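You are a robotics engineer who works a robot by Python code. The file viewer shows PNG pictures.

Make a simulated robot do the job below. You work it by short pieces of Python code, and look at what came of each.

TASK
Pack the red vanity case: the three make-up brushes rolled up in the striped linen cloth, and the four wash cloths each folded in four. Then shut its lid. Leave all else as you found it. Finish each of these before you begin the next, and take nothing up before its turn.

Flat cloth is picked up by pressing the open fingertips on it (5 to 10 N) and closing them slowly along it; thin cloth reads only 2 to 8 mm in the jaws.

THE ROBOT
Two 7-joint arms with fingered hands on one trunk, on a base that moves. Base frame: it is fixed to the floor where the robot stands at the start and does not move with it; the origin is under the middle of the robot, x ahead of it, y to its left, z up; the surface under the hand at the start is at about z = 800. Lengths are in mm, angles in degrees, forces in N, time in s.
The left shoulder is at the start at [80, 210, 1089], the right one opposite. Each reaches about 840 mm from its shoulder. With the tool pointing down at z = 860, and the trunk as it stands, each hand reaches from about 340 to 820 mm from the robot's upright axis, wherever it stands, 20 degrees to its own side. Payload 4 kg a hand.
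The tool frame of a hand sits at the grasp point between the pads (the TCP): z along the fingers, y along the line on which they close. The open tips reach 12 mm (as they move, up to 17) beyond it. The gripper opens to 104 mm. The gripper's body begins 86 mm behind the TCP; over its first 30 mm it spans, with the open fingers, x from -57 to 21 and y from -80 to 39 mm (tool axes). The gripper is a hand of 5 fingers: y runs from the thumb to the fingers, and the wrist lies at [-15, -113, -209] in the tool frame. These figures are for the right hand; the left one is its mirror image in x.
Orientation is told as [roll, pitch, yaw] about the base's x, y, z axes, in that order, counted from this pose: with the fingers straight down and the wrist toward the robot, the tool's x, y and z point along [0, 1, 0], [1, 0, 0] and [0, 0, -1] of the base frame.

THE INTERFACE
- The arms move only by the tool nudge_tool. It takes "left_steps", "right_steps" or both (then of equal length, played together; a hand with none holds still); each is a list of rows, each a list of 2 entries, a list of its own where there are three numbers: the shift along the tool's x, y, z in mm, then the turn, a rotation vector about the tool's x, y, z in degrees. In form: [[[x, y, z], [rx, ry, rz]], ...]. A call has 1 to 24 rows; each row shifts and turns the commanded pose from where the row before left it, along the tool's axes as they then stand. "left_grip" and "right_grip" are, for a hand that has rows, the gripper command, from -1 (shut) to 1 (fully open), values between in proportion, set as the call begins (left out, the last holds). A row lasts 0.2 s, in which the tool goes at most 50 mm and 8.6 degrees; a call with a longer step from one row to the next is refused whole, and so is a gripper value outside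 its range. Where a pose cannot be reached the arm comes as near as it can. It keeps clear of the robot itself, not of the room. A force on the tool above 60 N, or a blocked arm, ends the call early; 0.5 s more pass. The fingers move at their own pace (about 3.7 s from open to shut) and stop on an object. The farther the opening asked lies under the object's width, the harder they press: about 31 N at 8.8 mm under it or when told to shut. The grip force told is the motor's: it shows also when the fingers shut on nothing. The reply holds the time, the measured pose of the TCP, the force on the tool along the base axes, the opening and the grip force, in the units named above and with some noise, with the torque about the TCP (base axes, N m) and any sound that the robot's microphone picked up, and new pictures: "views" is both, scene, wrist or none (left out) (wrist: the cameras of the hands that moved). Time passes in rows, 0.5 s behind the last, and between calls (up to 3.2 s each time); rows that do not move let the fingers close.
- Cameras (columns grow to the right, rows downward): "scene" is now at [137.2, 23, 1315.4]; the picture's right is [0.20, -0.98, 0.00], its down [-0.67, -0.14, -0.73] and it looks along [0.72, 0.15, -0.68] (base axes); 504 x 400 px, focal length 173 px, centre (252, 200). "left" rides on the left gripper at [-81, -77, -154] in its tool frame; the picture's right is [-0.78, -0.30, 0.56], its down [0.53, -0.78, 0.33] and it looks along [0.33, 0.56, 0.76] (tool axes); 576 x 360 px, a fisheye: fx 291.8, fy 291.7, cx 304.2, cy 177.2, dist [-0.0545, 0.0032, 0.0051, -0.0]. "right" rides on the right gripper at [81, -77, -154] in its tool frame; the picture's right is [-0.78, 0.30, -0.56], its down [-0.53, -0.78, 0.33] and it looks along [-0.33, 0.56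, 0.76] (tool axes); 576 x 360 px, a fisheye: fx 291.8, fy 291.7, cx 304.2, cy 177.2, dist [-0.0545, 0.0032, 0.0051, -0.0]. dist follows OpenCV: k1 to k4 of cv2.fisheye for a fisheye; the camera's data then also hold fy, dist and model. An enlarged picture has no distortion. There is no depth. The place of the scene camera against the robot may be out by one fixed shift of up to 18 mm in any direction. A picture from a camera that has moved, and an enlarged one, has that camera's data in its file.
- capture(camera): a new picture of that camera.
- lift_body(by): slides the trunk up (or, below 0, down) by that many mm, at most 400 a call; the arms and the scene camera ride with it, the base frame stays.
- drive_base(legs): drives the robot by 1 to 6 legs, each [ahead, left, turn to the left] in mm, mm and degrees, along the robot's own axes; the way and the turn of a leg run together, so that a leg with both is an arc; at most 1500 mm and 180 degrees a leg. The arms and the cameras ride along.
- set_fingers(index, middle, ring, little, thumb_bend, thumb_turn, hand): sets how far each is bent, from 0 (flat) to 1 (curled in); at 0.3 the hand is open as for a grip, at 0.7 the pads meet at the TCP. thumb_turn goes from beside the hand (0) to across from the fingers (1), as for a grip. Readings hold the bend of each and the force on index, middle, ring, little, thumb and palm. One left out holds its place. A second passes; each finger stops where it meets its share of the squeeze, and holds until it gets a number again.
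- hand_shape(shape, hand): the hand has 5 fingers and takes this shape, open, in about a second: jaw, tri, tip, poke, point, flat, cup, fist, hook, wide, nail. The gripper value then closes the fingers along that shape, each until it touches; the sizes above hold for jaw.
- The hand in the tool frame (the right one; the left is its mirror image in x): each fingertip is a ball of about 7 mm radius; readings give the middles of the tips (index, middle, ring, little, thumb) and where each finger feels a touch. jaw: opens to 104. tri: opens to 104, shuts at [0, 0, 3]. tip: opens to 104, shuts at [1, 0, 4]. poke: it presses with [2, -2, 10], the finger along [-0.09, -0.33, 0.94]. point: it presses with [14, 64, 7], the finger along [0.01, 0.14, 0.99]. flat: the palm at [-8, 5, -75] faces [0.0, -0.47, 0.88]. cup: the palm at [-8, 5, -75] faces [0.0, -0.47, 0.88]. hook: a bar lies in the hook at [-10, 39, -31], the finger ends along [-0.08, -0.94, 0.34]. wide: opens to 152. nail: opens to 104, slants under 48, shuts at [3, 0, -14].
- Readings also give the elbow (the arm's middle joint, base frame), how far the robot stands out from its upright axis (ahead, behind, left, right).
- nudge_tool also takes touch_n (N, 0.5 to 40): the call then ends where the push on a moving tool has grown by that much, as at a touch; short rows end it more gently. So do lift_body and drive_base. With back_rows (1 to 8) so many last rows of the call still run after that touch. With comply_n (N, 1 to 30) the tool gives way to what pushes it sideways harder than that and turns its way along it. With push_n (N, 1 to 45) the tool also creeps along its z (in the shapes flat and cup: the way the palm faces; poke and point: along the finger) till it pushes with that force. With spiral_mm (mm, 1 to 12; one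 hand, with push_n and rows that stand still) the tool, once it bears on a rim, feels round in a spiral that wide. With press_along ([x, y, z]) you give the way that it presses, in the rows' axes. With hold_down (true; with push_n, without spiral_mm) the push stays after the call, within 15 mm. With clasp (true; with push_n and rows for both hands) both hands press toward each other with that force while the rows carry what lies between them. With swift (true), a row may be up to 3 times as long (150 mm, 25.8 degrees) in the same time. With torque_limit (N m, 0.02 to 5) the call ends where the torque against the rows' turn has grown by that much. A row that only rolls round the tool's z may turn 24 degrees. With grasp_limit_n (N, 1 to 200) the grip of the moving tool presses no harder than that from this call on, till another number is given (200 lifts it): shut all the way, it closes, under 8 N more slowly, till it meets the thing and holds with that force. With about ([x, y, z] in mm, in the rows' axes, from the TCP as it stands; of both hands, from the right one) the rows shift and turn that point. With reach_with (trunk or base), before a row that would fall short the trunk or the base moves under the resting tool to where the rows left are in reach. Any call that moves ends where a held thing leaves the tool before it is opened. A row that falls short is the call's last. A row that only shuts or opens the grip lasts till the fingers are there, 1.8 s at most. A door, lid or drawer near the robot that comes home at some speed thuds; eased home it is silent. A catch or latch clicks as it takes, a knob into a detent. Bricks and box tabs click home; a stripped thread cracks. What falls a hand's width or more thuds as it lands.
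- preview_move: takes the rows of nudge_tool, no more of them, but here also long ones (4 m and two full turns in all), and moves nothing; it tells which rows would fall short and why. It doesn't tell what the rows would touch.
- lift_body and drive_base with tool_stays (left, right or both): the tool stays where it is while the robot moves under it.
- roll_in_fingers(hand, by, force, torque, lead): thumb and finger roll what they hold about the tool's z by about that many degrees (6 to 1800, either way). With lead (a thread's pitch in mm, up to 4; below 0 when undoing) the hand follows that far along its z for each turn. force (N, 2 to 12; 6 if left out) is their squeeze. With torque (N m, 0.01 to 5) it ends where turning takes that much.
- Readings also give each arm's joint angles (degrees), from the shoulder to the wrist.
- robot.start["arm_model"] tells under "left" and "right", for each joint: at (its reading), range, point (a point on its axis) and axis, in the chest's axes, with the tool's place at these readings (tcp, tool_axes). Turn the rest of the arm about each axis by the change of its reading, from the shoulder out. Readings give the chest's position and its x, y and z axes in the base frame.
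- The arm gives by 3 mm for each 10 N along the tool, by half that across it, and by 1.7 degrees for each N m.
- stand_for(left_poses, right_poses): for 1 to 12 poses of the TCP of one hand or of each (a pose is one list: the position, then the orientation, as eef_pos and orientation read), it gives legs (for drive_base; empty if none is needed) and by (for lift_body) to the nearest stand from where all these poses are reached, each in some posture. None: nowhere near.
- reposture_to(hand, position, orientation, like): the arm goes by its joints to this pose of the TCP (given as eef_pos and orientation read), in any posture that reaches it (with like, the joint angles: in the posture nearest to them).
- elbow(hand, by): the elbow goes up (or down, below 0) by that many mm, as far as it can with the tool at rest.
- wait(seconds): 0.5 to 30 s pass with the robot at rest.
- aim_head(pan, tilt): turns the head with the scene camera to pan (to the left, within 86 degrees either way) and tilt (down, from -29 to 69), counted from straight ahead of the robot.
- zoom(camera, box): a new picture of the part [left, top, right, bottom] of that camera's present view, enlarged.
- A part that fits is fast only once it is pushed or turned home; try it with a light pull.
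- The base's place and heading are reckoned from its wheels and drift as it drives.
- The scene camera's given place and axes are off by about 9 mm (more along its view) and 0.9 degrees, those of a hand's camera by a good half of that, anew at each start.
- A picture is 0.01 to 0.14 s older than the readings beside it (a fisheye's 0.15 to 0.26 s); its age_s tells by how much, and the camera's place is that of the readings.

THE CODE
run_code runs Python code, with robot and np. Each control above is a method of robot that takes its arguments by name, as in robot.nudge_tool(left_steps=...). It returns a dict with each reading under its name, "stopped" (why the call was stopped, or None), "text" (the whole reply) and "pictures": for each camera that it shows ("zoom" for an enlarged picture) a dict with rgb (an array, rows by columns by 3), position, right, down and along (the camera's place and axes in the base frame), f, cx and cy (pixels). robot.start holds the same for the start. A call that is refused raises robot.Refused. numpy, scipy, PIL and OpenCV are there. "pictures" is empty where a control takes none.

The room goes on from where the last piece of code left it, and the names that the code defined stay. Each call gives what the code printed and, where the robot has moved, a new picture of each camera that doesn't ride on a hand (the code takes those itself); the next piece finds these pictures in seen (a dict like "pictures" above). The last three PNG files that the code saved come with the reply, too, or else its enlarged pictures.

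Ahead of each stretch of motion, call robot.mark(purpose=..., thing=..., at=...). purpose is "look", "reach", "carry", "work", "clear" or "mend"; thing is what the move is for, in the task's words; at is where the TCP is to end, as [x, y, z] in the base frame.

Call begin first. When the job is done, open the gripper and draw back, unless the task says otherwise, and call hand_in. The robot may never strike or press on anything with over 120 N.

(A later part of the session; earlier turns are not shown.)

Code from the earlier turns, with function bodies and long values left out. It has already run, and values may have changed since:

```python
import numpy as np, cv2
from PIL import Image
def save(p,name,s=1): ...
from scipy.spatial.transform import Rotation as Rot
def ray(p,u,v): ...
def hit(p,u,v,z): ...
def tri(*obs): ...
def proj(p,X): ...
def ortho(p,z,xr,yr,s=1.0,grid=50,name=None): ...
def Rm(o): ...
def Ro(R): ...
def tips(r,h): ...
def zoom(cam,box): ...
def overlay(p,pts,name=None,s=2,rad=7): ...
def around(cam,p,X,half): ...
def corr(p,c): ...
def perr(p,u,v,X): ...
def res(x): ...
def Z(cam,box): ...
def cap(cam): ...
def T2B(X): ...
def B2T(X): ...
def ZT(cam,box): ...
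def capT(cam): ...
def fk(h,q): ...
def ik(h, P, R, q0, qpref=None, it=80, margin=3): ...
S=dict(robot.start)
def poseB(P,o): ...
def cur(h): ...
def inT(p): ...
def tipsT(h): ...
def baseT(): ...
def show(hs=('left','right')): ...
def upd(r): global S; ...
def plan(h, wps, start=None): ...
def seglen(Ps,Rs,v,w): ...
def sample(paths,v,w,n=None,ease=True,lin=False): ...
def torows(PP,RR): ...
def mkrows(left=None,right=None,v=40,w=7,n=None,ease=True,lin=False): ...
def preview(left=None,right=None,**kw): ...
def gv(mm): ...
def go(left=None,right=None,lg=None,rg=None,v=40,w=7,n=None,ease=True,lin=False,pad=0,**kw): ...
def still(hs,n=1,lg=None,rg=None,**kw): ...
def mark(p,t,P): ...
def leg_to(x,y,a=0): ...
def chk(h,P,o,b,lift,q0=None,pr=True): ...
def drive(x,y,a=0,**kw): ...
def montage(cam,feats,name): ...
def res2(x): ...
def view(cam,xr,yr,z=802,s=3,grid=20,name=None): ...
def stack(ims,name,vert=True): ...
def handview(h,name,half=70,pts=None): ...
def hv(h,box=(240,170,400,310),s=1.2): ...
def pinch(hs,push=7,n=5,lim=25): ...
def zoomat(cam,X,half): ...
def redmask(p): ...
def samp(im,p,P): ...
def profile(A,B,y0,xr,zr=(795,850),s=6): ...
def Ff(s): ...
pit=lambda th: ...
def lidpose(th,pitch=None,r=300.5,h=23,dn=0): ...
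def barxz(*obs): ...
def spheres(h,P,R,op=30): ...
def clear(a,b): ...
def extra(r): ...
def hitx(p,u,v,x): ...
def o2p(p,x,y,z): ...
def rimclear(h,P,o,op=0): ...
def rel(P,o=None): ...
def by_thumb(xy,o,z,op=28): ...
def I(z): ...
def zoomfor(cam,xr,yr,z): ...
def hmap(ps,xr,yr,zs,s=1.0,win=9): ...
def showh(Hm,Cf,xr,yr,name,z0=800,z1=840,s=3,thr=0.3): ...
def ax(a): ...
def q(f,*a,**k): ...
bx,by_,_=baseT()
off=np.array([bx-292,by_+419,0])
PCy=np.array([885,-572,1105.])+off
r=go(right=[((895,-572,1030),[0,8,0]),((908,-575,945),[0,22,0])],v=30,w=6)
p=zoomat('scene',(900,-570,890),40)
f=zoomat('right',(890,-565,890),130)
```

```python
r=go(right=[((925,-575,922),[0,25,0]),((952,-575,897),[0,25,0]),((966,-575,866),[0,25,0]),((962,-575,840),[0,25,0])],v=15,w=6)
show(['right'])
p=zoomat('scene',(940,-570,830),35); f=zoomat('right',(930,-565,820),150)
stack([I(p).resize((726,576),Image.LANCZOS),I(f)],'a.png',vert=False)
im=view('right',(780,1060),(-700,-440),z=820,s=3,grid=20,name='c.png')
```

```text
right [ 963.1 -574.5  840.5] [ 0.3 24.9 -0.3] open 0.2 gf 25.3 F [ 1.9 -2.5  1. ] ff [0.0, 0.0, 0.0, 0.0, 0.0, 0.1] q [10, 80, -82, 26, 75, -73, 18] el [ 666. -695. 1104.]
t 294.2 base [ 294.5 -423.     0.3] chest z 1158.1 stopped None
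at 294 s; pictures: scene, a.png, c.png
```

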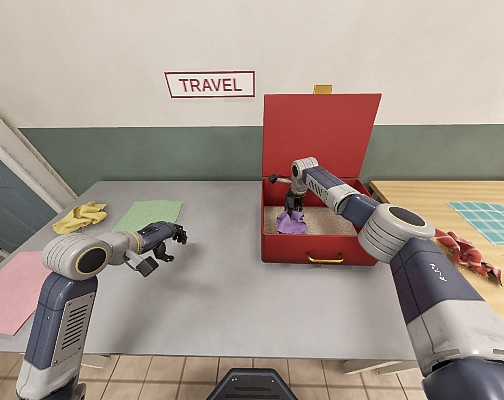

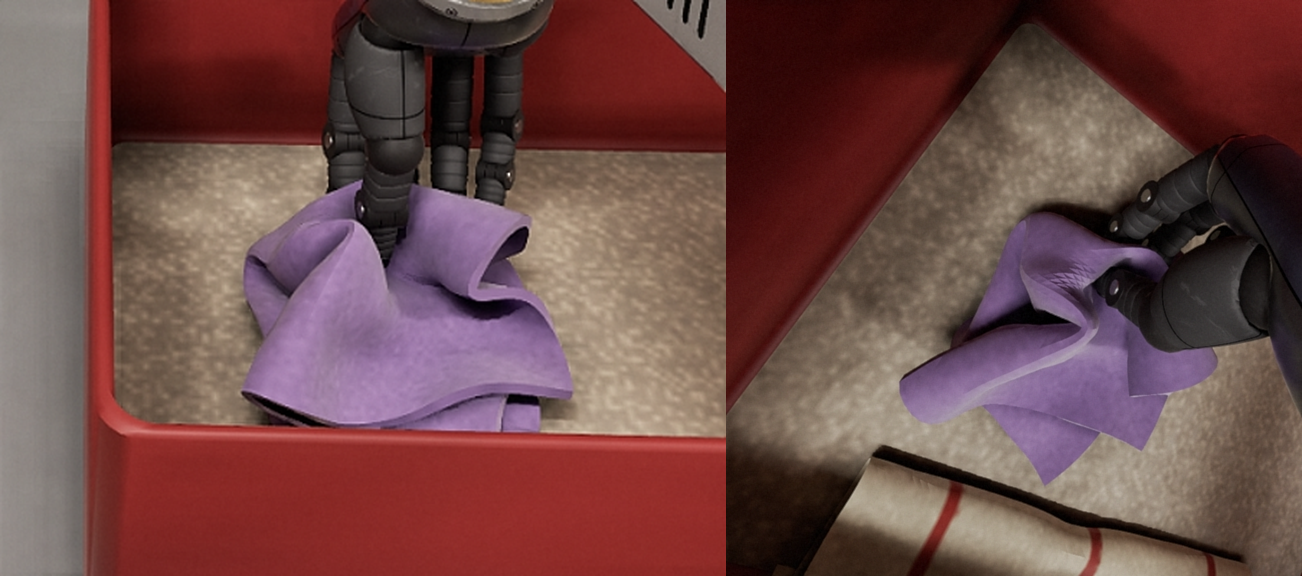

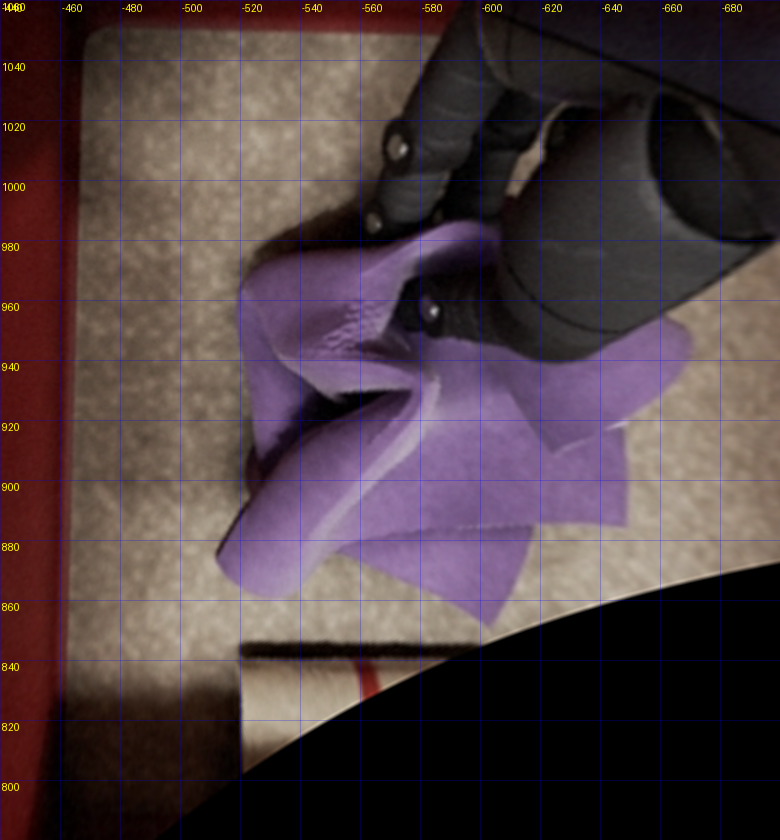

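```python
print(rimclear('right',np.array([963,-575,840.]),[0,25,0],26),rimclear('right',np.array([960,-575,900.]),[0,15,0],26))
mark('clear','purple wash cloth',(940,-580,990))
r=go(right=[((963,-575,845),[0,24,0]),((965,-575,870),[0,18,0]),((962,-577,920),[0,10,0]),((940,-585,990),[0,0,0])],rg=26,v=18,n=11)
show(['right'])
p=zoomat('scene',(940,-570,830),35); f=zoomat('right',(930,-565,820),110)
stack([I(p).resize((726,576),Image.LANCZOS),I(f)],'a.png',vert=False)
im=view('right',(780,1060),(-700,-440),z=825,s=3,grid=20,name='c.png')
```

```text
{'front': 152, 'back': 24, 'left': 32, 'right': 211} {'front': 138, 'back': 34, 'left': 83, 'right': 211}
right [ 938.5 -585.   989.5] [-0.1 -0.2  0.2] open 26.9 gf 0.1 F [-0.3 -1.8  1.2] ff [0.0, 0.0, 0.1, 0.0, 0.0, 0.0] q [34, 92, -83, 76, 64, -69, 45] el [ 615. -814. 1164.]
t 297.2 base [ 294.5 -423.     0.3] chest z 1156.3 stopped None
at 297 s; pictures: scene, a.png, c.png
```

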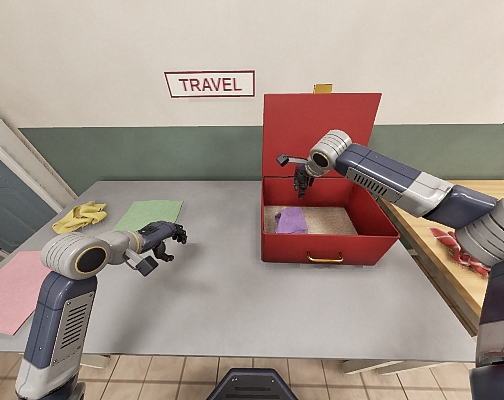

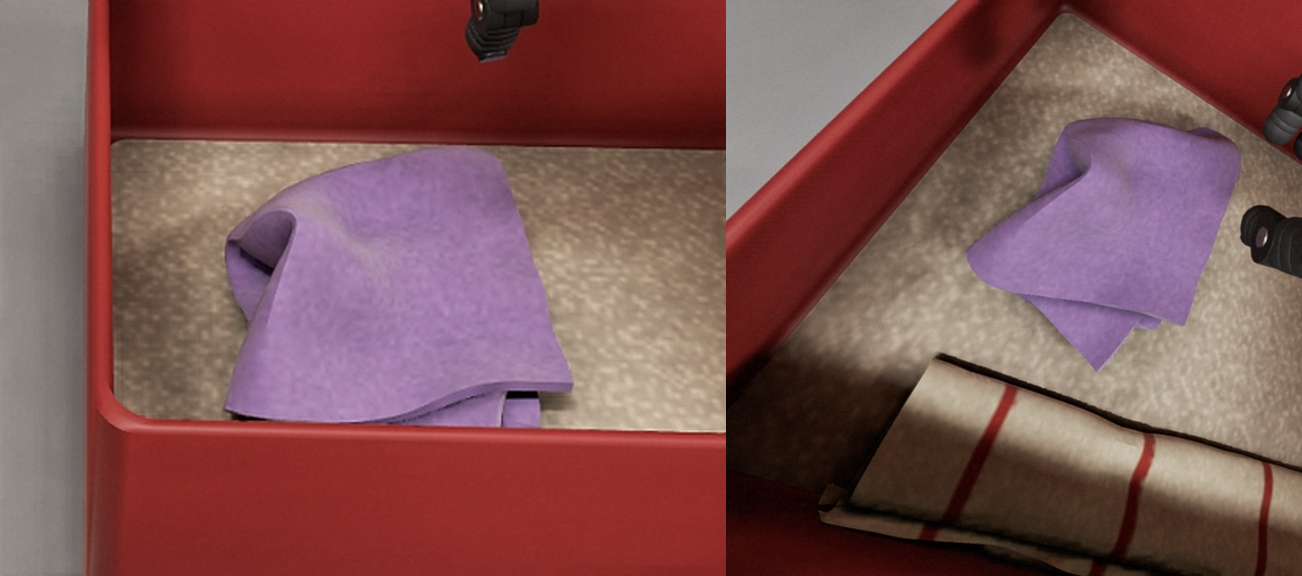

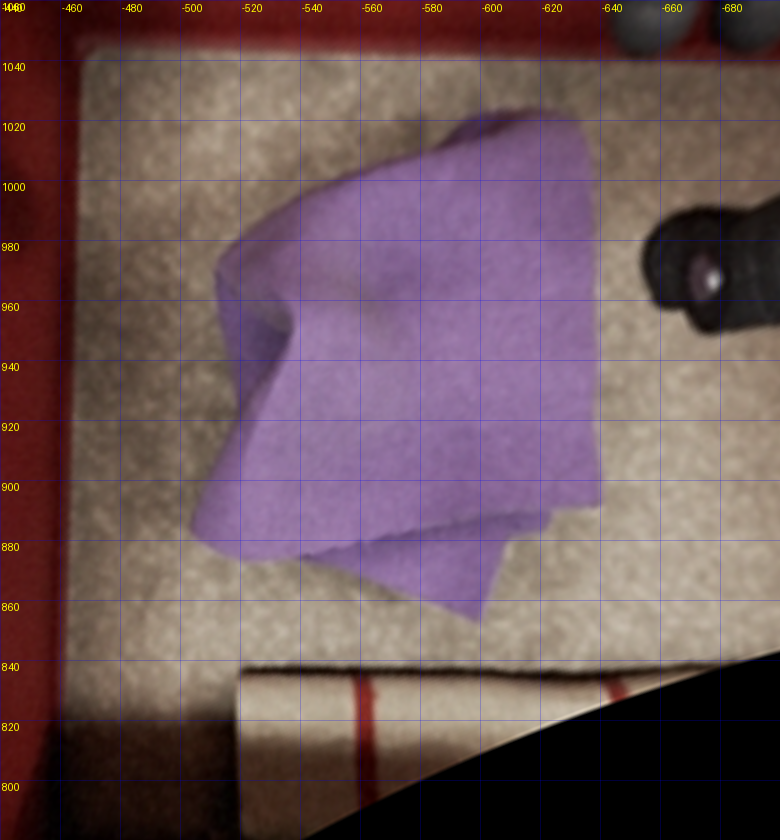

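```python
f=zoomat('right',(875,-615,820),36); p=zoomat('scene',(890,-600,825),16)
stack([I(p).resize((726,576),Image.LANCZOS),I(f)],'a.png',vert=False)
xr,yr=(860,1040),(-660,-490)
ps=[zoomfor('right',xr,yr,(805,860)),zoomfor('scene',xr,yr,(805,860))]
Hm,Cf=hmap(ps,xr,yr,np.arange(803,870,1.0),win=12)
_=showh(Hm,Cf,xr,yr,'c.png',z0=805,z1=865,s=4,thr=0.2)
for y in (-530,-550,-580,-610,-630):
    print(y,[(x,int(Hm[xr[1]-x,yr[1]-y])) for x in range(890,1020,15) if Cf[xr[1]-x,yr[1]-y]>0.2])
```

```text
-530 [(890, 855), (905, 848), (920, 841), (935, 861), (980, 836), (995, 838), (1010, 832)]
-550 [(905, 854), (920, 849), (935, 844), (980, 840), (995, 841), (1010, 818)]
-580 [(890, 827), (905, 828), (920, 837), (950, 843), (965, 840), (980, 845), (995, 869), (1010, 866)]
-610 [(890, 810), (905, 848), (920, 832), (950, 841), (965, 845), (980, 846), (995, 850), (1010, 846)]
-630 [(890, 808), (905, 832), (920, 865), (950, 803), (965, 823), (980, 810), (995, 834), (1010, 869)]
at 297 s; pictures: a.png, c.png
```

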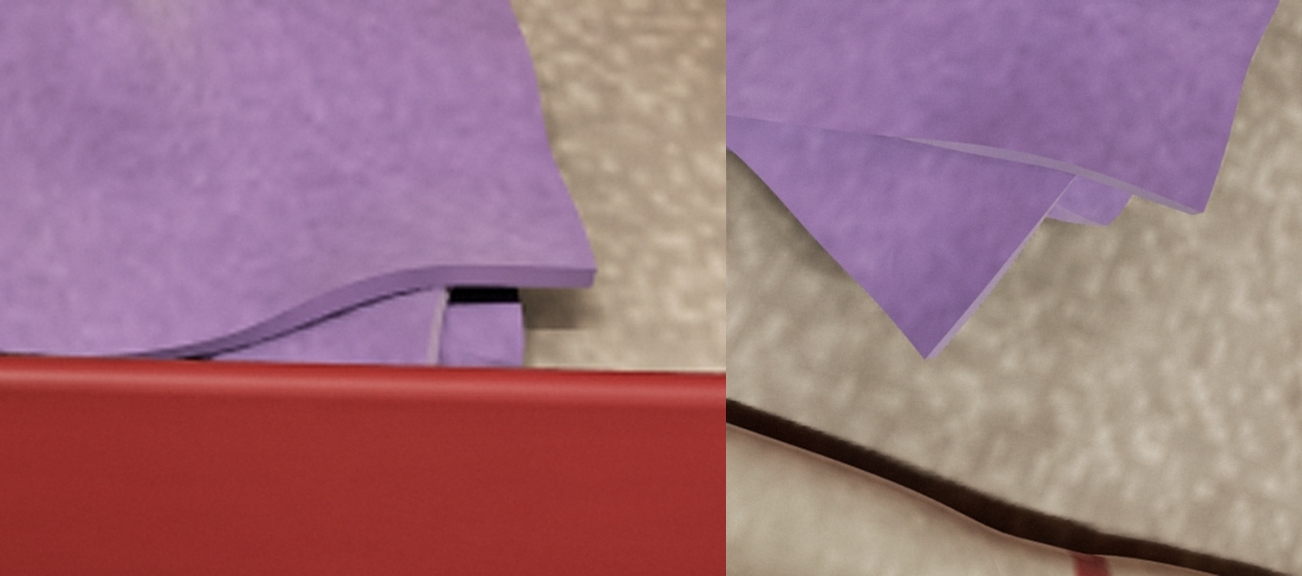

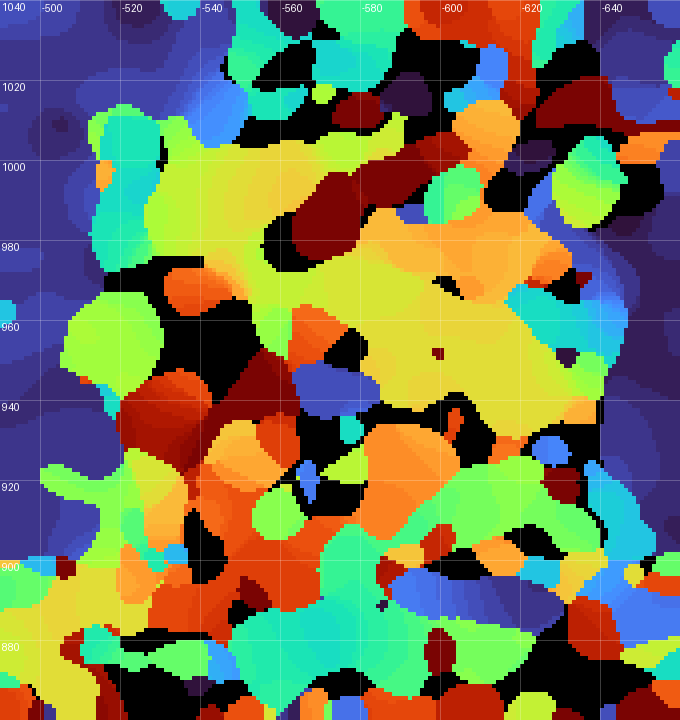

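```python
oa=[0,-2,-14]; ob=[0,-2,15]
mark('reach','pink wash cloth',(580,250,818))
bx,by_,_=baseT()
r=go(left=[((700,-270,925),[0,-5,-16]),((680,by_+100,915),oa)],right=[((850,-570,1012),[0,-4,3]),((735,-540,1000),[0,-4,10]),((680,by_-100,915),ob)],lg=30,rg=30,v=35,w=6)
show()
r=drive(205,346,0); show()
im=view('scene',(500,860),(180,540),z=805,s=2.4,grid=20,name='c.png')
a=view('left',(500,660),(370,520),z=805,s=4,grid=20)
b=view('right',(500,660),(180,330),z=805,s=4,grid=20)
stack([a,b],'b.png',vert=False)
```

```text
left [ 680.1 -323.3  915.6] [  0.1  -2.3 -14. ] open 31.1 gf 0.1 F [2.4 0.1 0.5] ff [0.0, 0.1, 0.1, 0.0, 0.1, 0.0] q [40, 30, -70, 132, 15, -104, 31] el [474. -99. 897.]
right [ 679.8 -522.5  915.8] [ 0.1 -1.6 15. ] open 30.1 gf 0.2 F [-0.5 -1.2  0.8] ff [0.1, 0.0, 0.0, 0.0, 0.1, 0.0] q [50, 84, -98, 133, 42, -76, 75] el [ 557. -867. 1128.]
t 299.8 base [ 294.5 -423.     0.3] chest z 1158.6 stopped None
left [580.5 459.3 915.4] [  0.1  -2.3 -13.2] open 31.1 gf 0.1 F [ 0.1 -0.5 -1.3] ff [0.0, 0.0, 0.1, 0.0, 0.0, 0.0] q [40, 30, -70, 132, 15, -104, 31] el [371. 681. 896.]
right [583.4 259.9 915.5] [ 0.1 -1.7 15.8] open 30.1 gf 0.0 F [ 0.4 -0.3  0.8] ff [0.0, 0.1, 0.1, 0.0, 0.1, 0.1] q [50, 84, -98, 133, 42, -76, 75] el [ 466.  -86. 1128.]
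t 304.2 base [194.4 355.6   1.1] chest z 1158.6 stopped None
at 304 s; pictures: scene, c.png, b.png
```

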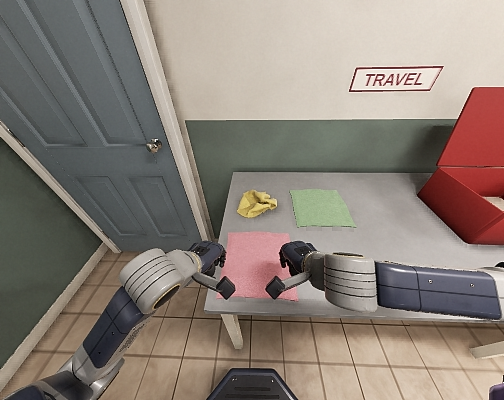

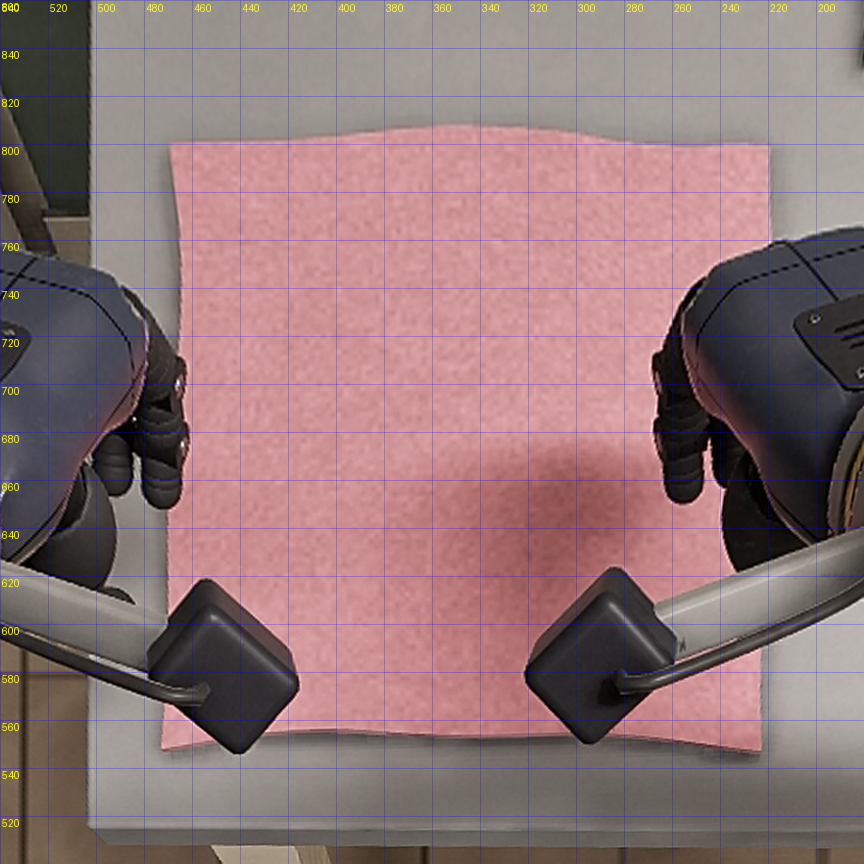

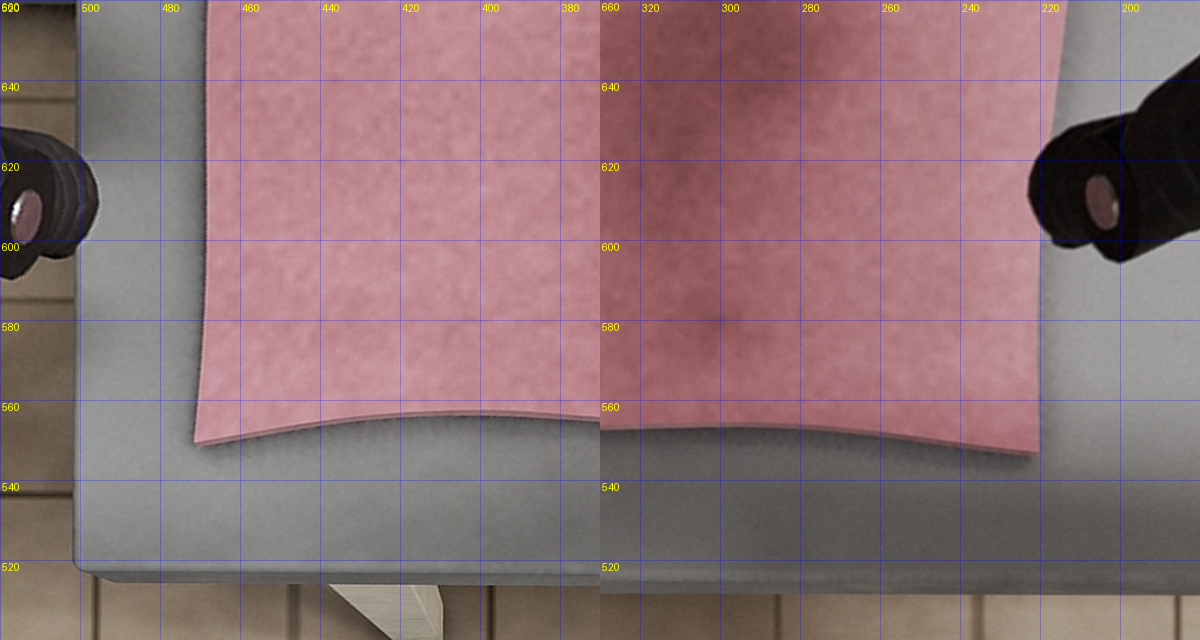

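```python
oa=[0,-2.5,-14]; ob=[0,-2.5,15]
PL=by_thumb((561,454),oa,818,op=31); PR=by_thumb((558,237),ob,818,op=31); print(PL,PR)
mark('reach','pink wash cloth',PL)
r=go(left=[(PL+[0,2,30],oa),(PL,oa)],right=[(PR+[0,2,30],ob),(PR,ob)],v=25,n=6)
print(tipsT('left').round(1)[[0,1,4]],tipsT('right').round(1)[[0,1,4]])
a=stack([hv('left',(220,150,420,330),0.9),hv('right',(220,150,420,330),0.9)],'b.png',vert=False)
if not r['stopped']:
    pinch(['left','right'],n=6)
print(tipsT('left').round(1)[[0,1,4]],tipsT('right').round(1)[[0,1,4]])
stack([hv('left',(220,150,420,330),0.9),hv('right',(220,150,420,330),0.9)],'a.png',vert=False)
print(q(preview,left=[((600,445,900),oa),((680,445,1055),[0,-15,-14])],right=[((600,247,900),ob),((680,247,1055),[0,-15,15])])[:200])
```

```text
[583.2 448.5 818. ] [580.1 242.9 818. ]
[[602.6 437.5 814.6]
 [606.5 454.6 815.7]
 [561.3 454.  813.9]] [[600.  256.5 815.1]
 [604.4 238.2 815.6]
 [558.1 237.6 814.4]]
left [583.3 448.5 815.7] [  0.   -2.7 -14.2] open 0.0 gf 25.2 F [-0.2 -2.2  7.7] ff [0.1, 0.0, 0.0, 0.0, 0.0, 0.0] q [78, 19, -112, 123, 2, -79, 26] el [275. 678. 878.]
right [579.4 245.2 815.8] [ 0.3 -2.5 15. ] open 0.0 gf 25.4 F [-2.   1.1  6.9] ff [0.0, 0.1, 0.0, 0.0, 0.0, 0.0] q [57, 71, -122, 126, 16, -65, 78] el [ 431.  -96. 1071.]
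t 310.0 base [194.5 355.9   1.1] chest z 1159.2 stopped None
[[587.  438.9 810.9]
 [589.4 458.7 812.9]
 [576.  448.2 812.8]] [[580.4 252.1 812.2]
 [583.9 232.7 811.8]
 [569.2 243.3 811.7]]
every row is in reach
left fingertips at the last pose, as now bent (base frame): [[572.0, 580.0, 1048.0], [568.0, 600.0, 1050.0], [564.0, 616.0, 1051.0], [564.0, 631.0, 1064.0], [559.0, 586.0, 1047.0
at 310 s; pictures: scene, b.png, a.png
```

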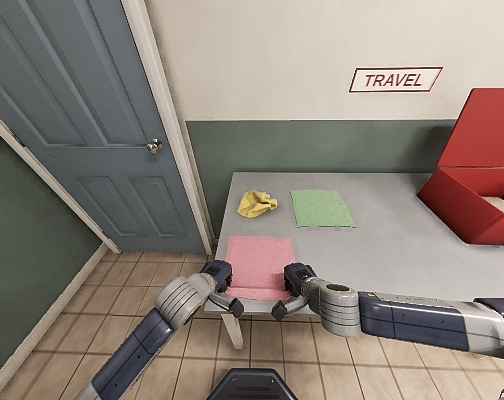

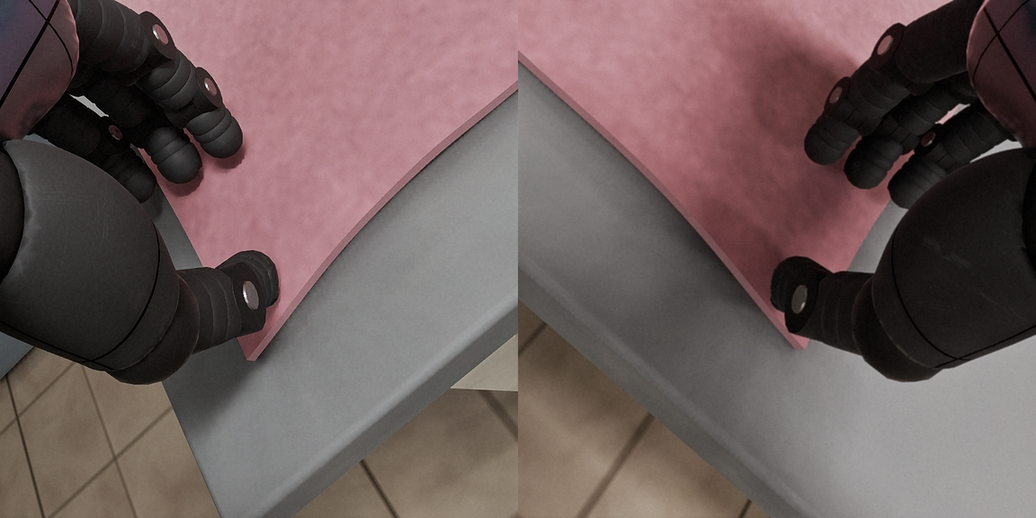

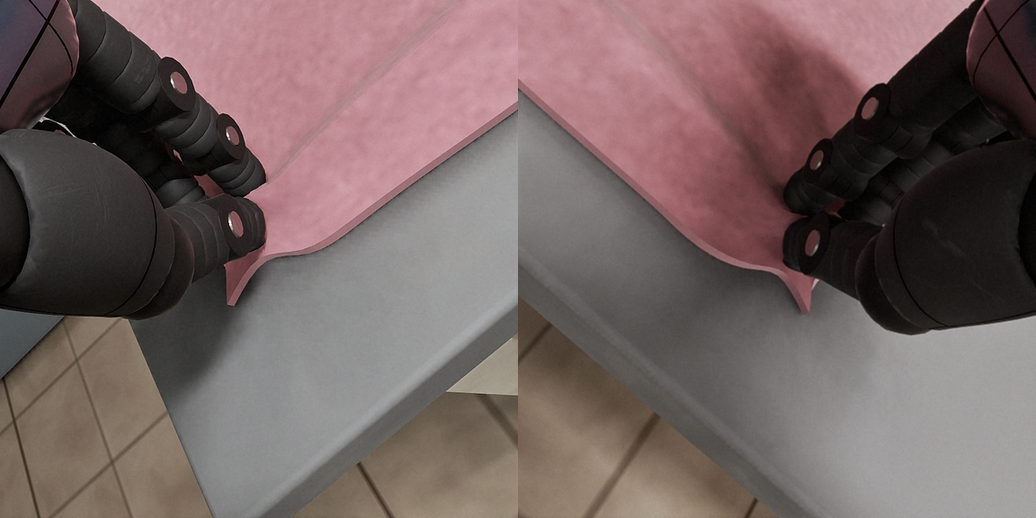

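```python
for base in [(285,-310,0),(285,-360,0)]:
    for P,o in [((725,-375,905),[0,-5,15]),((638,-375,825),[0,-2,15]),((645,-275,820),[0,-1,90]),((760,-420,1070),[0,0,45]),((880,-730,1050),[0,10,0]),((885,-730,885),[0,28,0]),((940,-730,842),[0,28,0]),((962,-730,895),[0,25,0]),((940,-565,870),[0,28,0]),((940,-730,842),[0,28,-15])]:
        print(base,q(chk,'right',np.array(P,float),o,base,70)[:110])
    print(q(chk,'left',np.array((638,-172,825.)),[0,-2,-14],base,70)[:110])
```

```text
(285, -310, 0) r [ 725. -375.  905.] [ 0 -5 15] OK [ 39  53 -83 121  25 -88  51] el [ 533. -687.  975.] wr [ 599. -423. 1104.
(285, -310, 0) r [ 638. -375.  825.] [ 0 -2 15] OK [  52   48 -114  128    8  -83   65] el [ 490. -712.  965.] wr [ 522. -421
(285, -310, 0) r [ 645. -275.  820.] [ 0 -1 90] OK [ 33  46 -84 102  65 -69 -30] el [ 531. -653.  948.] wr [ 657. -392. 1027.
(285, -310, 0) r [ 760. -420. 1070.] [ 0  0 45] OK [ 37  76 -49 102  75 -96   9] el [ 584. -707. 1077.] wr [ 687. -511. 1279.
(285, -310, 0) r [ 880. -730. 1050.] [ 0 10  0] OK [ 49  85 -50  57  62 -93  -1] el [ 545. -757. 1120.] wr [ 802. -745. 1276.
(285, -310, 0) r [ 885. -730.  885.] [ 0 28  0] OK [ 37  77 -57  32  57 -87 -10] el [ 584. -709. 1083.] wr [ 880. -745. 1123.
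(285, -310, 0) r [ 940. -730.  842.] [ 0 28  0] NO 9 3 [ 23  81 -54   5  56 -72 -20] el [ 626. -653. 1100.] wr [ 914. -737. 1
(285, -310, 0) r [ 962. -730.  895.] [ 0 25  0] NO 11 4 [ 23  86 -53   5  56 -74 -19] el [ 631. -653. 1126.] wr [ 920. -735. 
(285, -310, 0) r [ 940. -565.  870.] [ 0 28  0] OK [ 16  78 -58  24  55 -83   4] el [ 638. -618. 1088.] wr [ 935. -580. 1108.
(285, -310, 0) r [ 940. -730.  842.] [  0  28 -15] NO 8 3 [ 23  81 -55   5  55 -72  -4] el [ 626. -653. 1101.] wr [ 914. -737
l [ 638. -172.  825.] [  0  -2 -14] OK [  76   55 -122  132   13  -69   56] el [407. 148. 998.] wr [ 522. -128
(285, -360, 0) r [ 725. -375.  905.] [ 0 -5 15] OK [ 27  55 -81 116  23 -91  58] el [ 571. -697.  983.] wr [ 599. -423. 1104.
(285, -360, 0) r [ 638. -375.  825.] [ 0 -2 15] OK [  35   44 -105  122    7  -90   68] el [ 524. -709.  947.] wr [ 522. -421
(285, -360, 0) r [ 645. -275.  820.] [ 0 -1 90] OK [ 21  48 -81  97  63 -66 -24] el [ 561. -668.  955.] wr [ 657. -392. 1027.
(285, -360, 0) r [ 760. -420. 1070.] [ 0  0 45] OK [ 30  79 -52 101  72 -94  15] el [ 608. -729. 1088.] wr [ 687. -511. 1279.
(285, -360, 0) r [ 880. -730. 1050.] [ 0 10  0] OK [ 47  84 -51  64  61 -94   7] el [ 554. -799. 1114.] wr [ 802. -745. 1276.
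(285, -360, 0) r [ 885. -730.  885.] [ 0 28  0] OK [ 36  75 -59  41  57 -89  -1] el [ 584. -754. 1072.] wr [ 880. -745. 1123.
(285, -360, 0) r [ 940. -730.  842.] [ 0 28  0] NO 3 1 [ 19  81 -54   5  56 -74 -15] el [ 635. -682. 1100.] wr [ 929. -743. 1
(285, -360, 0) r [ 962. -730.  895.] [ 0 25  0] NO 4 2 [ 19  86 -54   5  56 -76 -15] el [ 640. -682. 1126.] wr [ 934. -742. 1
(285, -360, 0) r [ 940. -565.  870.] [ 0 28  0] OK [ 12  78 -59  26  55 -83  10] el [ 643. -649. 1086.] wr [ 935. -580. 1108.
(285, -360, 0) r [ 940. -730.  842.] [  0  28 -15] NO 1 0 [ 19  81 -55   5  54 -75   0] el [ 635. -682. 1101.] wr [ 929. -743
l [ 638. -172.  825.] [  0  -2 -14] OK [  91   59 -122  132   21  -60   43] el [ 341.  112. 1016.] wr [ 522. -
at 310 s; pictures: none, as the robot has not moved
```

```python
for base,yc in [((300,-360,0),-255),((295,-350,8),-255)]:
    for (x,z,p_) in [(690,1055,0),(690,1055,-10),(670,1030,0),(800,905,0),(705,826,-2)]:
        print(base,q(chk,'left',np.array((x,yc+102,z),float),[0,p_,-14],base,70)[:88],'|',q(chk,'right',np.array((x,yc-102,z),float),[0,p_,15],base,70)[34:88])
    for P,o in [((710,-255,820),[0,-1,90]),((940,-730,842),[0,28,0]),((962,-730,895),[0,25,0])]:
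        print(base,q(chk,'right',np.array(P,float),o,base,70)[:100])
print([ (j['range']) for j in robot.start['arm_model']['left']['joints']] if 'joints' in robot.start['arm_model']['left'] else robot.start['arm_model']['left'].keys())
```

```text
(300, -360, 0) l [ 690. -153. 1055.] [  0   0 -14] OK [  58   72  -47  127   72 -108   37] el [ 514.    | K [  12   85  -61  116   58 -112   71] el [ 664. -653.
(300, -360, 0) l [ 690. -153. 1055.] [  0 -10 -14] OK [  64   66  -47  135   66 -102   33] el [ 483.    | ] OK [  13   82  -63  123   47 -112   73] el [ 662. -6
(300, -360, 0) l [ 670. -153. 1030.] [  0   0 -14] OK [  62   67  -50  133   70 -107   36] el [ 491.    | K [  12   82  -65  120   56 -112   76] el [ 662. -653.
(300, -360, 0) l [ 800. -153.  905.] [  0   0 -14] OK [ 59  55 -73 108  45 -80  21] el [486.  65. 982.] | K [ 19  61 -73  99  32 -87  52] el [ 617. -672. 1009.]
(300, -360, 0) l [ 705. -153.  826.] [  0  -2 -14] OK [  86   55 -109  123   32  -61   31] el [374.  98 | K [ 28  44 -93 113  11 -86  62] el [ 553. -688.  945.]
(300, -360, 0) r [ 710. -255.  820.] [ 0 -1 90] OK [ 12  51 -73  84  67 -66 -31] el [ 596. -638.  964.] wr [ 722. -
(300, -360, 0) r [ 940. -730.  842.] [ 0 28  0] OK [ 24  78 -56  15  56 -78 -11] el [ 638. -703. 1086.] wr [ 935. -
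(300, -360, 0) r [ 962. -730.  895.] [ 0 25  0] OK [ 21  84 -54  10  57 -79 -13] el [ 649. -694. 1119.] wr [ 945. -
(295, -350, 8) l [ 690. -153. 1055.] [  0   0 -14] OK [  45   75  -52  121   68 -103   38] el [ 502.  1 | K [  25   88  -61  122   64 -112   75] el [ 681. -654.
(295, -350, 8) l [ 690. -153. 1055.] [  0 -10 -14] OK [ 50  69 -52 129  61 -97  36] el [ 474.  111. 104 | ] OK [  26   86  -63  130   54 -112   79] el [ 680. -6
(295, -350, 8) l [ 670. -153. 1030.] [  0   0 -14] OK [  49   71  -55  127   66 -103   39] el [ 483.  1 | K [  25   85  -65  127   62 -112   80] el [ 681. -653.
(295, -350, 8) l [ 800. -153.  905.] [  0   0 -14] OK [ 43  58 -71 101  45 -77  23] el [486.  74. 995.] | K [ 32  58 -75 106  31 -89  51] el [ 623. -669.  996.]
(295, -350, 8) l [ 705. -153.  826.] [  0  -2 -14] OK [  68   49 -101  117   31  -65   30] el [378.  95 | K [  44   45 -101  119   10  -86   64] el [ 562. -691.
(295, -350, 8) r [ 710. -255.  820.] [ 0 -1 90] OK [ 27  48 -76  92  65 -68 -29] el [ 602. -639.  955.] wr [ 722. -
(295, -350, 8) r [ 940. -730.  842.] [ 0 28  0] OK [ 39  75 -57  26  56 -81 -10] el [ 637. -712. 1069.] wr [ 935. -
(295, -350, 8) r [ 962. -730.  895.] [ 0 25  0] OK [ 38  80 -55  24  57 -82 -10] el [ 648. -708. 1099.] wr [ 945. -
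dict_keys(['at', 'range', 'point', 'axis', 'slides', 'tcp', 'tool_axes'])
at 310 s; pictures: none, as the robot has not moved
```

```python
def S2T(P,o=None,b=None):
    b=baseT() if b is None else b; u,v=ax(b[2]); xy=np.array(b[:2])+P[0]*u+P[1]*v
    Q=np.array([xy[0],xy[1],P[2]]); return Q if o is None else (Q,[o[0],o[1],o[2]+b[2]])
STN=(295,-345,10)
mark('carry','pink wash cloth',S2T((470,162,826),b=STN))
hl=[0,-15,-14]; hr=[0,-15,15]
r=go(left=[((590,449,860),oa),S2T((445,125,960),[0,-9,-14]),S2T((500,161,1060),hl)],right=[((586,246,860),ob),S2T((445,-78,960),[0,-9,15]),S2T((500,-42,1060),hr)],v=30,n=11)
show()
p=capT('scene'); a=Image.fromarray(p['rgb'])
if not r['stopped'] and S['left_gripper_force']>15 and S['right_gripper_force']>15:
    r=drive(*STN); show()
p=capT('scene'); save(p,'sc.png',2)
stack([Image.fromarray(capT('left')['rgb']),Image.fromarray(capT('right')['rgb'])],'a.png',vert=False)
```

```text
left [ 691.8  528.2 1056.8] [ -0.3 -14.7 -12.5] open 0.0 gf 25.1 F [ 2.1 -2.  -3.1] ff [0.0, 0.1, 0.0, 0.0, 0.0, 0.1] q [37, 57, -41, 119, 39, -100, 24] el [458. 730. 983.]
right [ 695.8  323.6 1056.6] [ -0.3 -14.8  16. ] open 0.0 gf 24.8 F [ 0.3  1.  -0.6] ff [0.0, 0.0, 0.0, 0.0, 0.0, 0.0] q [35, 96, -77, 114, 53, -78, 68] el [ 520.  -31. 1188.]
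t 313.3 base [194.5 355.9   1.1] chest z 1159.4 stopped None
left [ 758.8  -97.  1056.7] [ -0.3 -14.7  -3.4] open 0.0 gf 25.5 F [ 0.9 -2.3 -1. ] ff [0.1, 0.0, 0.1, 0.0, 0.0, 0.0] q [37, 57, -41, 119, 39, -100, 24] el [496.  65. 983.]
right [ 795.1 -298.4 1056.7] [ -0.4 -14.8  25.1] open 0.0 gf 25.5 F [-0.4 -0.8  0.9] ff [0.1, 0.0, 0.0, 0.1, 0.0, 0.0] q [35, 96, -77, 114, 53, -78, 68] el [ 678. -677. 1188.]
t 317.6 base [ 294.1 -346.8   10.3] chest z 1159.4 stopped None
at 318 s; pictures: scene, sc.png, a.png
```

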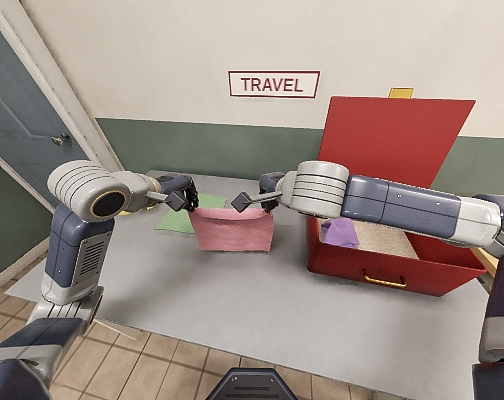

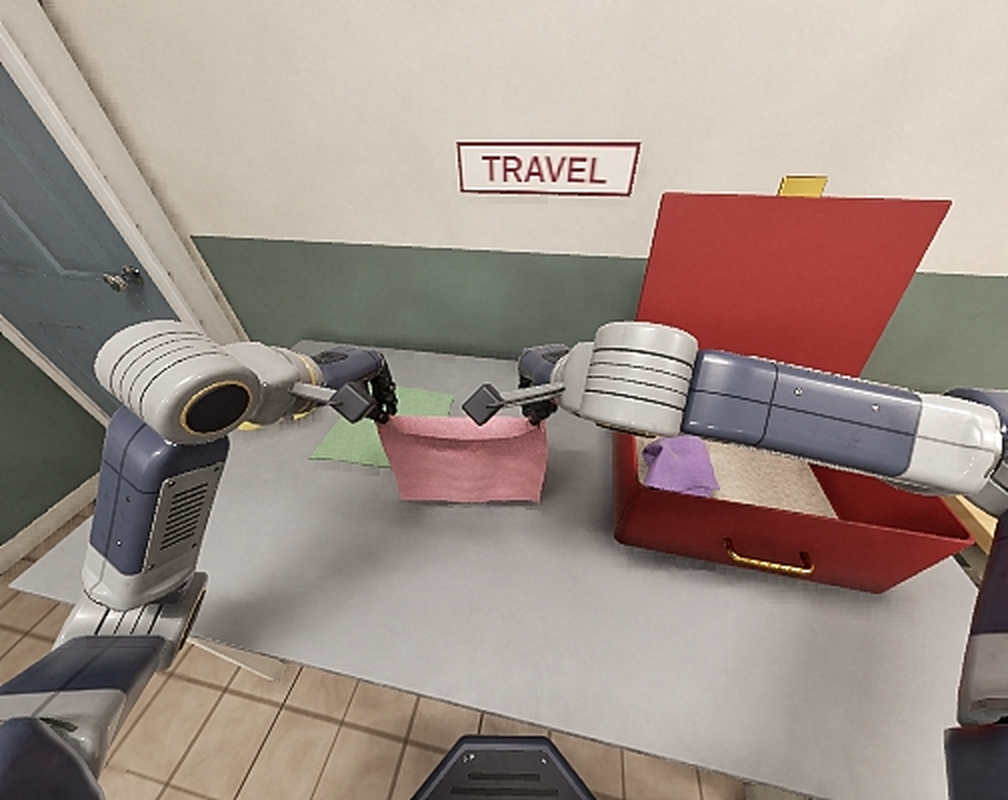

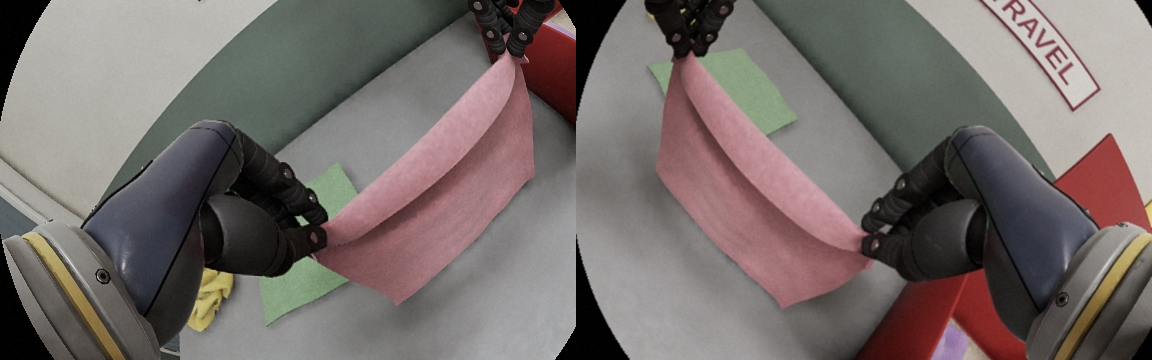

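```python
def toS(p,b=None):
    b=baseT() if b is None else b; Rz=Rot.from_euler('z',-b[2],degrees=True).as_matrix(); p=dict(p)
    p['position']=Rz@(np.array(p['position'])-[b[0],b[1],0])
    for k in ('right','down','along'): p[k]=Rz@np.array(p[k])
    return p
def T2S(P,b=None):
    b=baseT() if b is None else b; return Rot.from_euler('z',-b[2],degrees=True).apply(np.array(P,float)-[b[0],b[1],0])
def viewS(cam,xr,yr,z=805,s=3,grid=20,name=None):
    p=toS(capT(cam)); C=np.array([[x,y,z] for x in np.linspace(*xr,3) for y in np.linspace(*yr,3)],float); uv=proj(p,C); H,W=p['rgb'].shape[:2]
    lo=np.clip(uv.min(0)-3,0,[W,H]); hi=np.clip(uv.max(0)+3,0,[W,H])
    if (hi-lo).min()>8 and (cam=='scene' or (hi-lo).max()<260): p=toS(ZT(cam,[*lo,*hi]))
    return ortho(p,z,xr,yr,s,grid,name)
pl=toS(capT('left')); pr=toS(capT('right')); ps_=toS(p)
print(tri((pl,398,304),(pr,657-576,172),(ps_,402/2,501/2)), tri((pl,535,177),(pr,783-576,307),(ps_,540/2,502/2)))
W=[(512,1034,-15),(503,1008,-14),(463,982,-12),(415,935,-8),(387,903,-5)]
print(q(preview,left=[S2T((x,161,z),[0,p_,-14]) for x,z,p_ in W],right=[S2T((x,-42,z),[0,p_,15]) for x,z,p_ in W])[:150])
```

```text
(array([509.2, 186.2, 830.2]), [0.9, 1.0, 0.2]) (array([497.2, -60.8, 840.9]), [3.1, 0.1, 3.1])
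every row is in reach
left fingertips at the last pose, as now bent (base frame): [[665.0, 21.0, 899.0], [659.0, 40.0, 900.0], [652.0, 55.0, 903.0], [
at 318 s; pictures: scene
```

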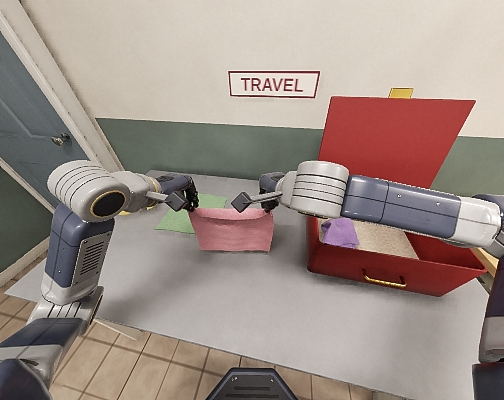

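```python
W=[(508,1040,-15),(498,1016,-14),(458,990,-12),(410,943,-8),(384,908,-5)]
mark('work','pink wash cloth',S2T((475,161,826)))
r=go(left=[S2T((x,161,z+2),[0,p_,-14]) for x,z,p_ in W],right=[S2T((x,-42,z),[0,p_,15]) for x,z,p_ in W],v=20,n=13)
show()
a=viewS('left',(320,580),(20,240)); b=viewS('right',(320,580),(-120,100)); stack([a,b],'b.png',vert=False)
im=viewS('scene',(300,600),(-130,260),s=2.2,name='c.png')
stack([Image.fromarray(capT('left')['rgb']),Image.fromarray(capT('right')['rgb'])],'a.png',vert=False)
```

```text
left [ 643.5 -121.   909.9] [-0.  -5.  -3.6] open 0.0 gf 25.0 F [ 2.3 -0.8  1.5] ff [0.0, 0.1, 0.1, 0.0, 0.0, 0.0] q [63, 13, -69, 137, 15, -98, 5] el [340. -57. 866.]
right [ 679.5 -320.8  907.8] [ 0.2 -4.9 25.3] open 0.0 gf 24.4 F [-0.   0.4  2.5] ff [0.1, 0.0, 0.1, 0.0, 0.1, 0.0] q [33, 81, -101, 130, 34, -84, 87] el [ 681. -669. 1115.]
t 321.0 base [ 294.2 -347.1   10.3] chest z 1159.3 stopped None
at 321 s; pictures: scene, b.png, c.png, a.png
```

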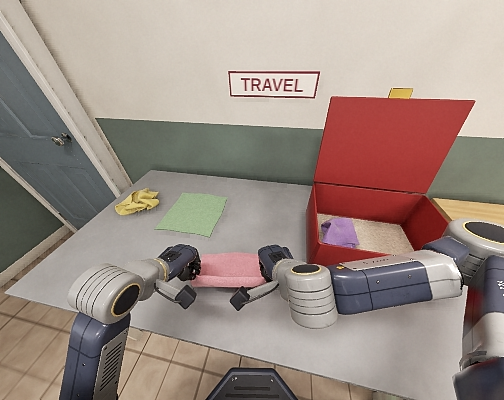

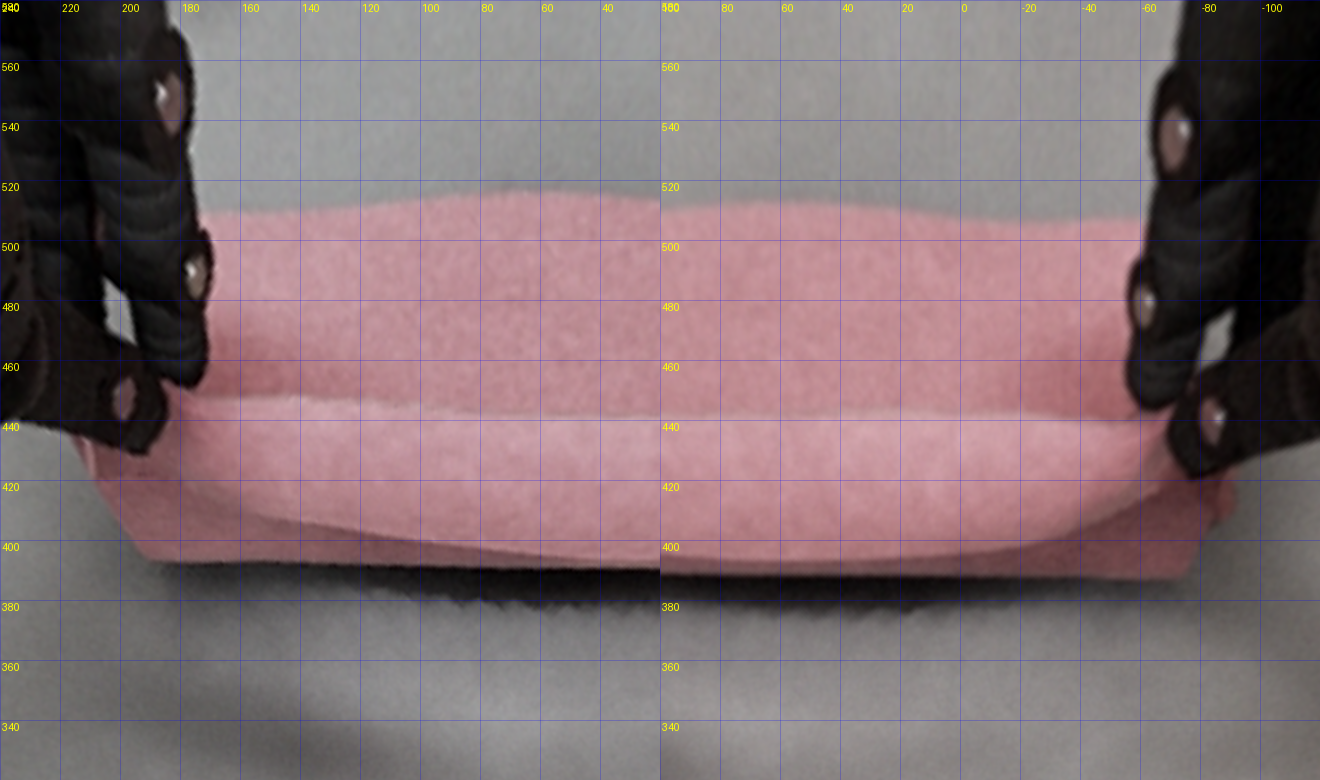

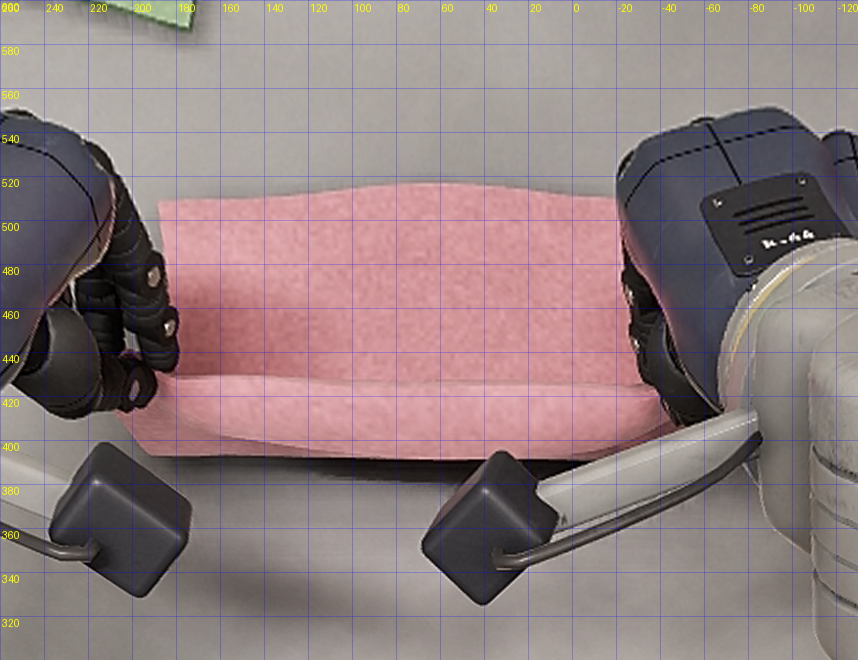

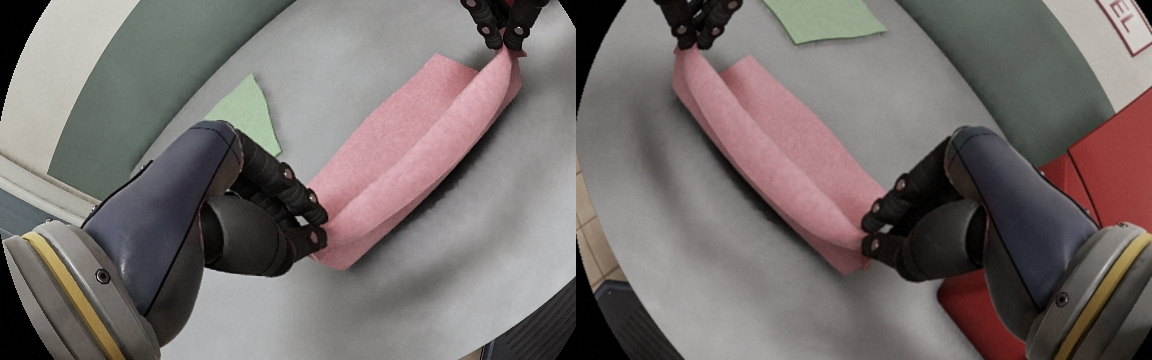

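```python
pl=toS(capT('left')); pr=toS(capT('right'))
cR=hit(pl,438,53,805); cL=hit(pr,750-576,54,805); print(cL,cR); yc=(cL[1]+cR[1])/2
W=[(418,891,-3),(450,858,1),(466,826,3)]
r=go(left=[S2T((x,yc+101.5,z),[0,p_,-14]) for x,z,p_ in W],right=[S2T((x,yc-101.5,z),[0,p_,15]) for x,z,p_ in W],v=18,n=8)
show()
a=viewS('left',(360,560),(20,240),z=808); b=viewS('right',(360,560),(-120,100),z=808); stack([a,b],'b.png',vert=False)
im=viewS('scene',(340,560),(-130,260),z=808,s=2.4,name='c.png')
```

```text
[504.9 185.5 805. ] [505.8 -62.6 805. ]
left [ 723.2 -103.5  826.2] [-0.1  2.7 -3.9] open 0.0 gf 25.4 F [ 1.1 -1.7  0.4] ff [0.1, 0.0, 0.0, 0.0, 0.0, 0.0] q [53, 23, -66, 111, 19, -85, 8] el [374. -14. 881.]
right [ 760.5 -302.8  826.5] [ 0.   2.5 25.3] open 0.0 gf 24.5 F [-1.1 -1.1  1.6] ff [0.0, 0.0, 0.0, 0.0, 0.1, 0.0] q [31, 76, -106, 105, 38, -66, 73] el [ 682. -657. 1092.]
t 322.9 base [ 294.2 -347.1   10.3] chest z 1159.2 stopped None
at 323 s; pictures: scene, b.png, c.png
```

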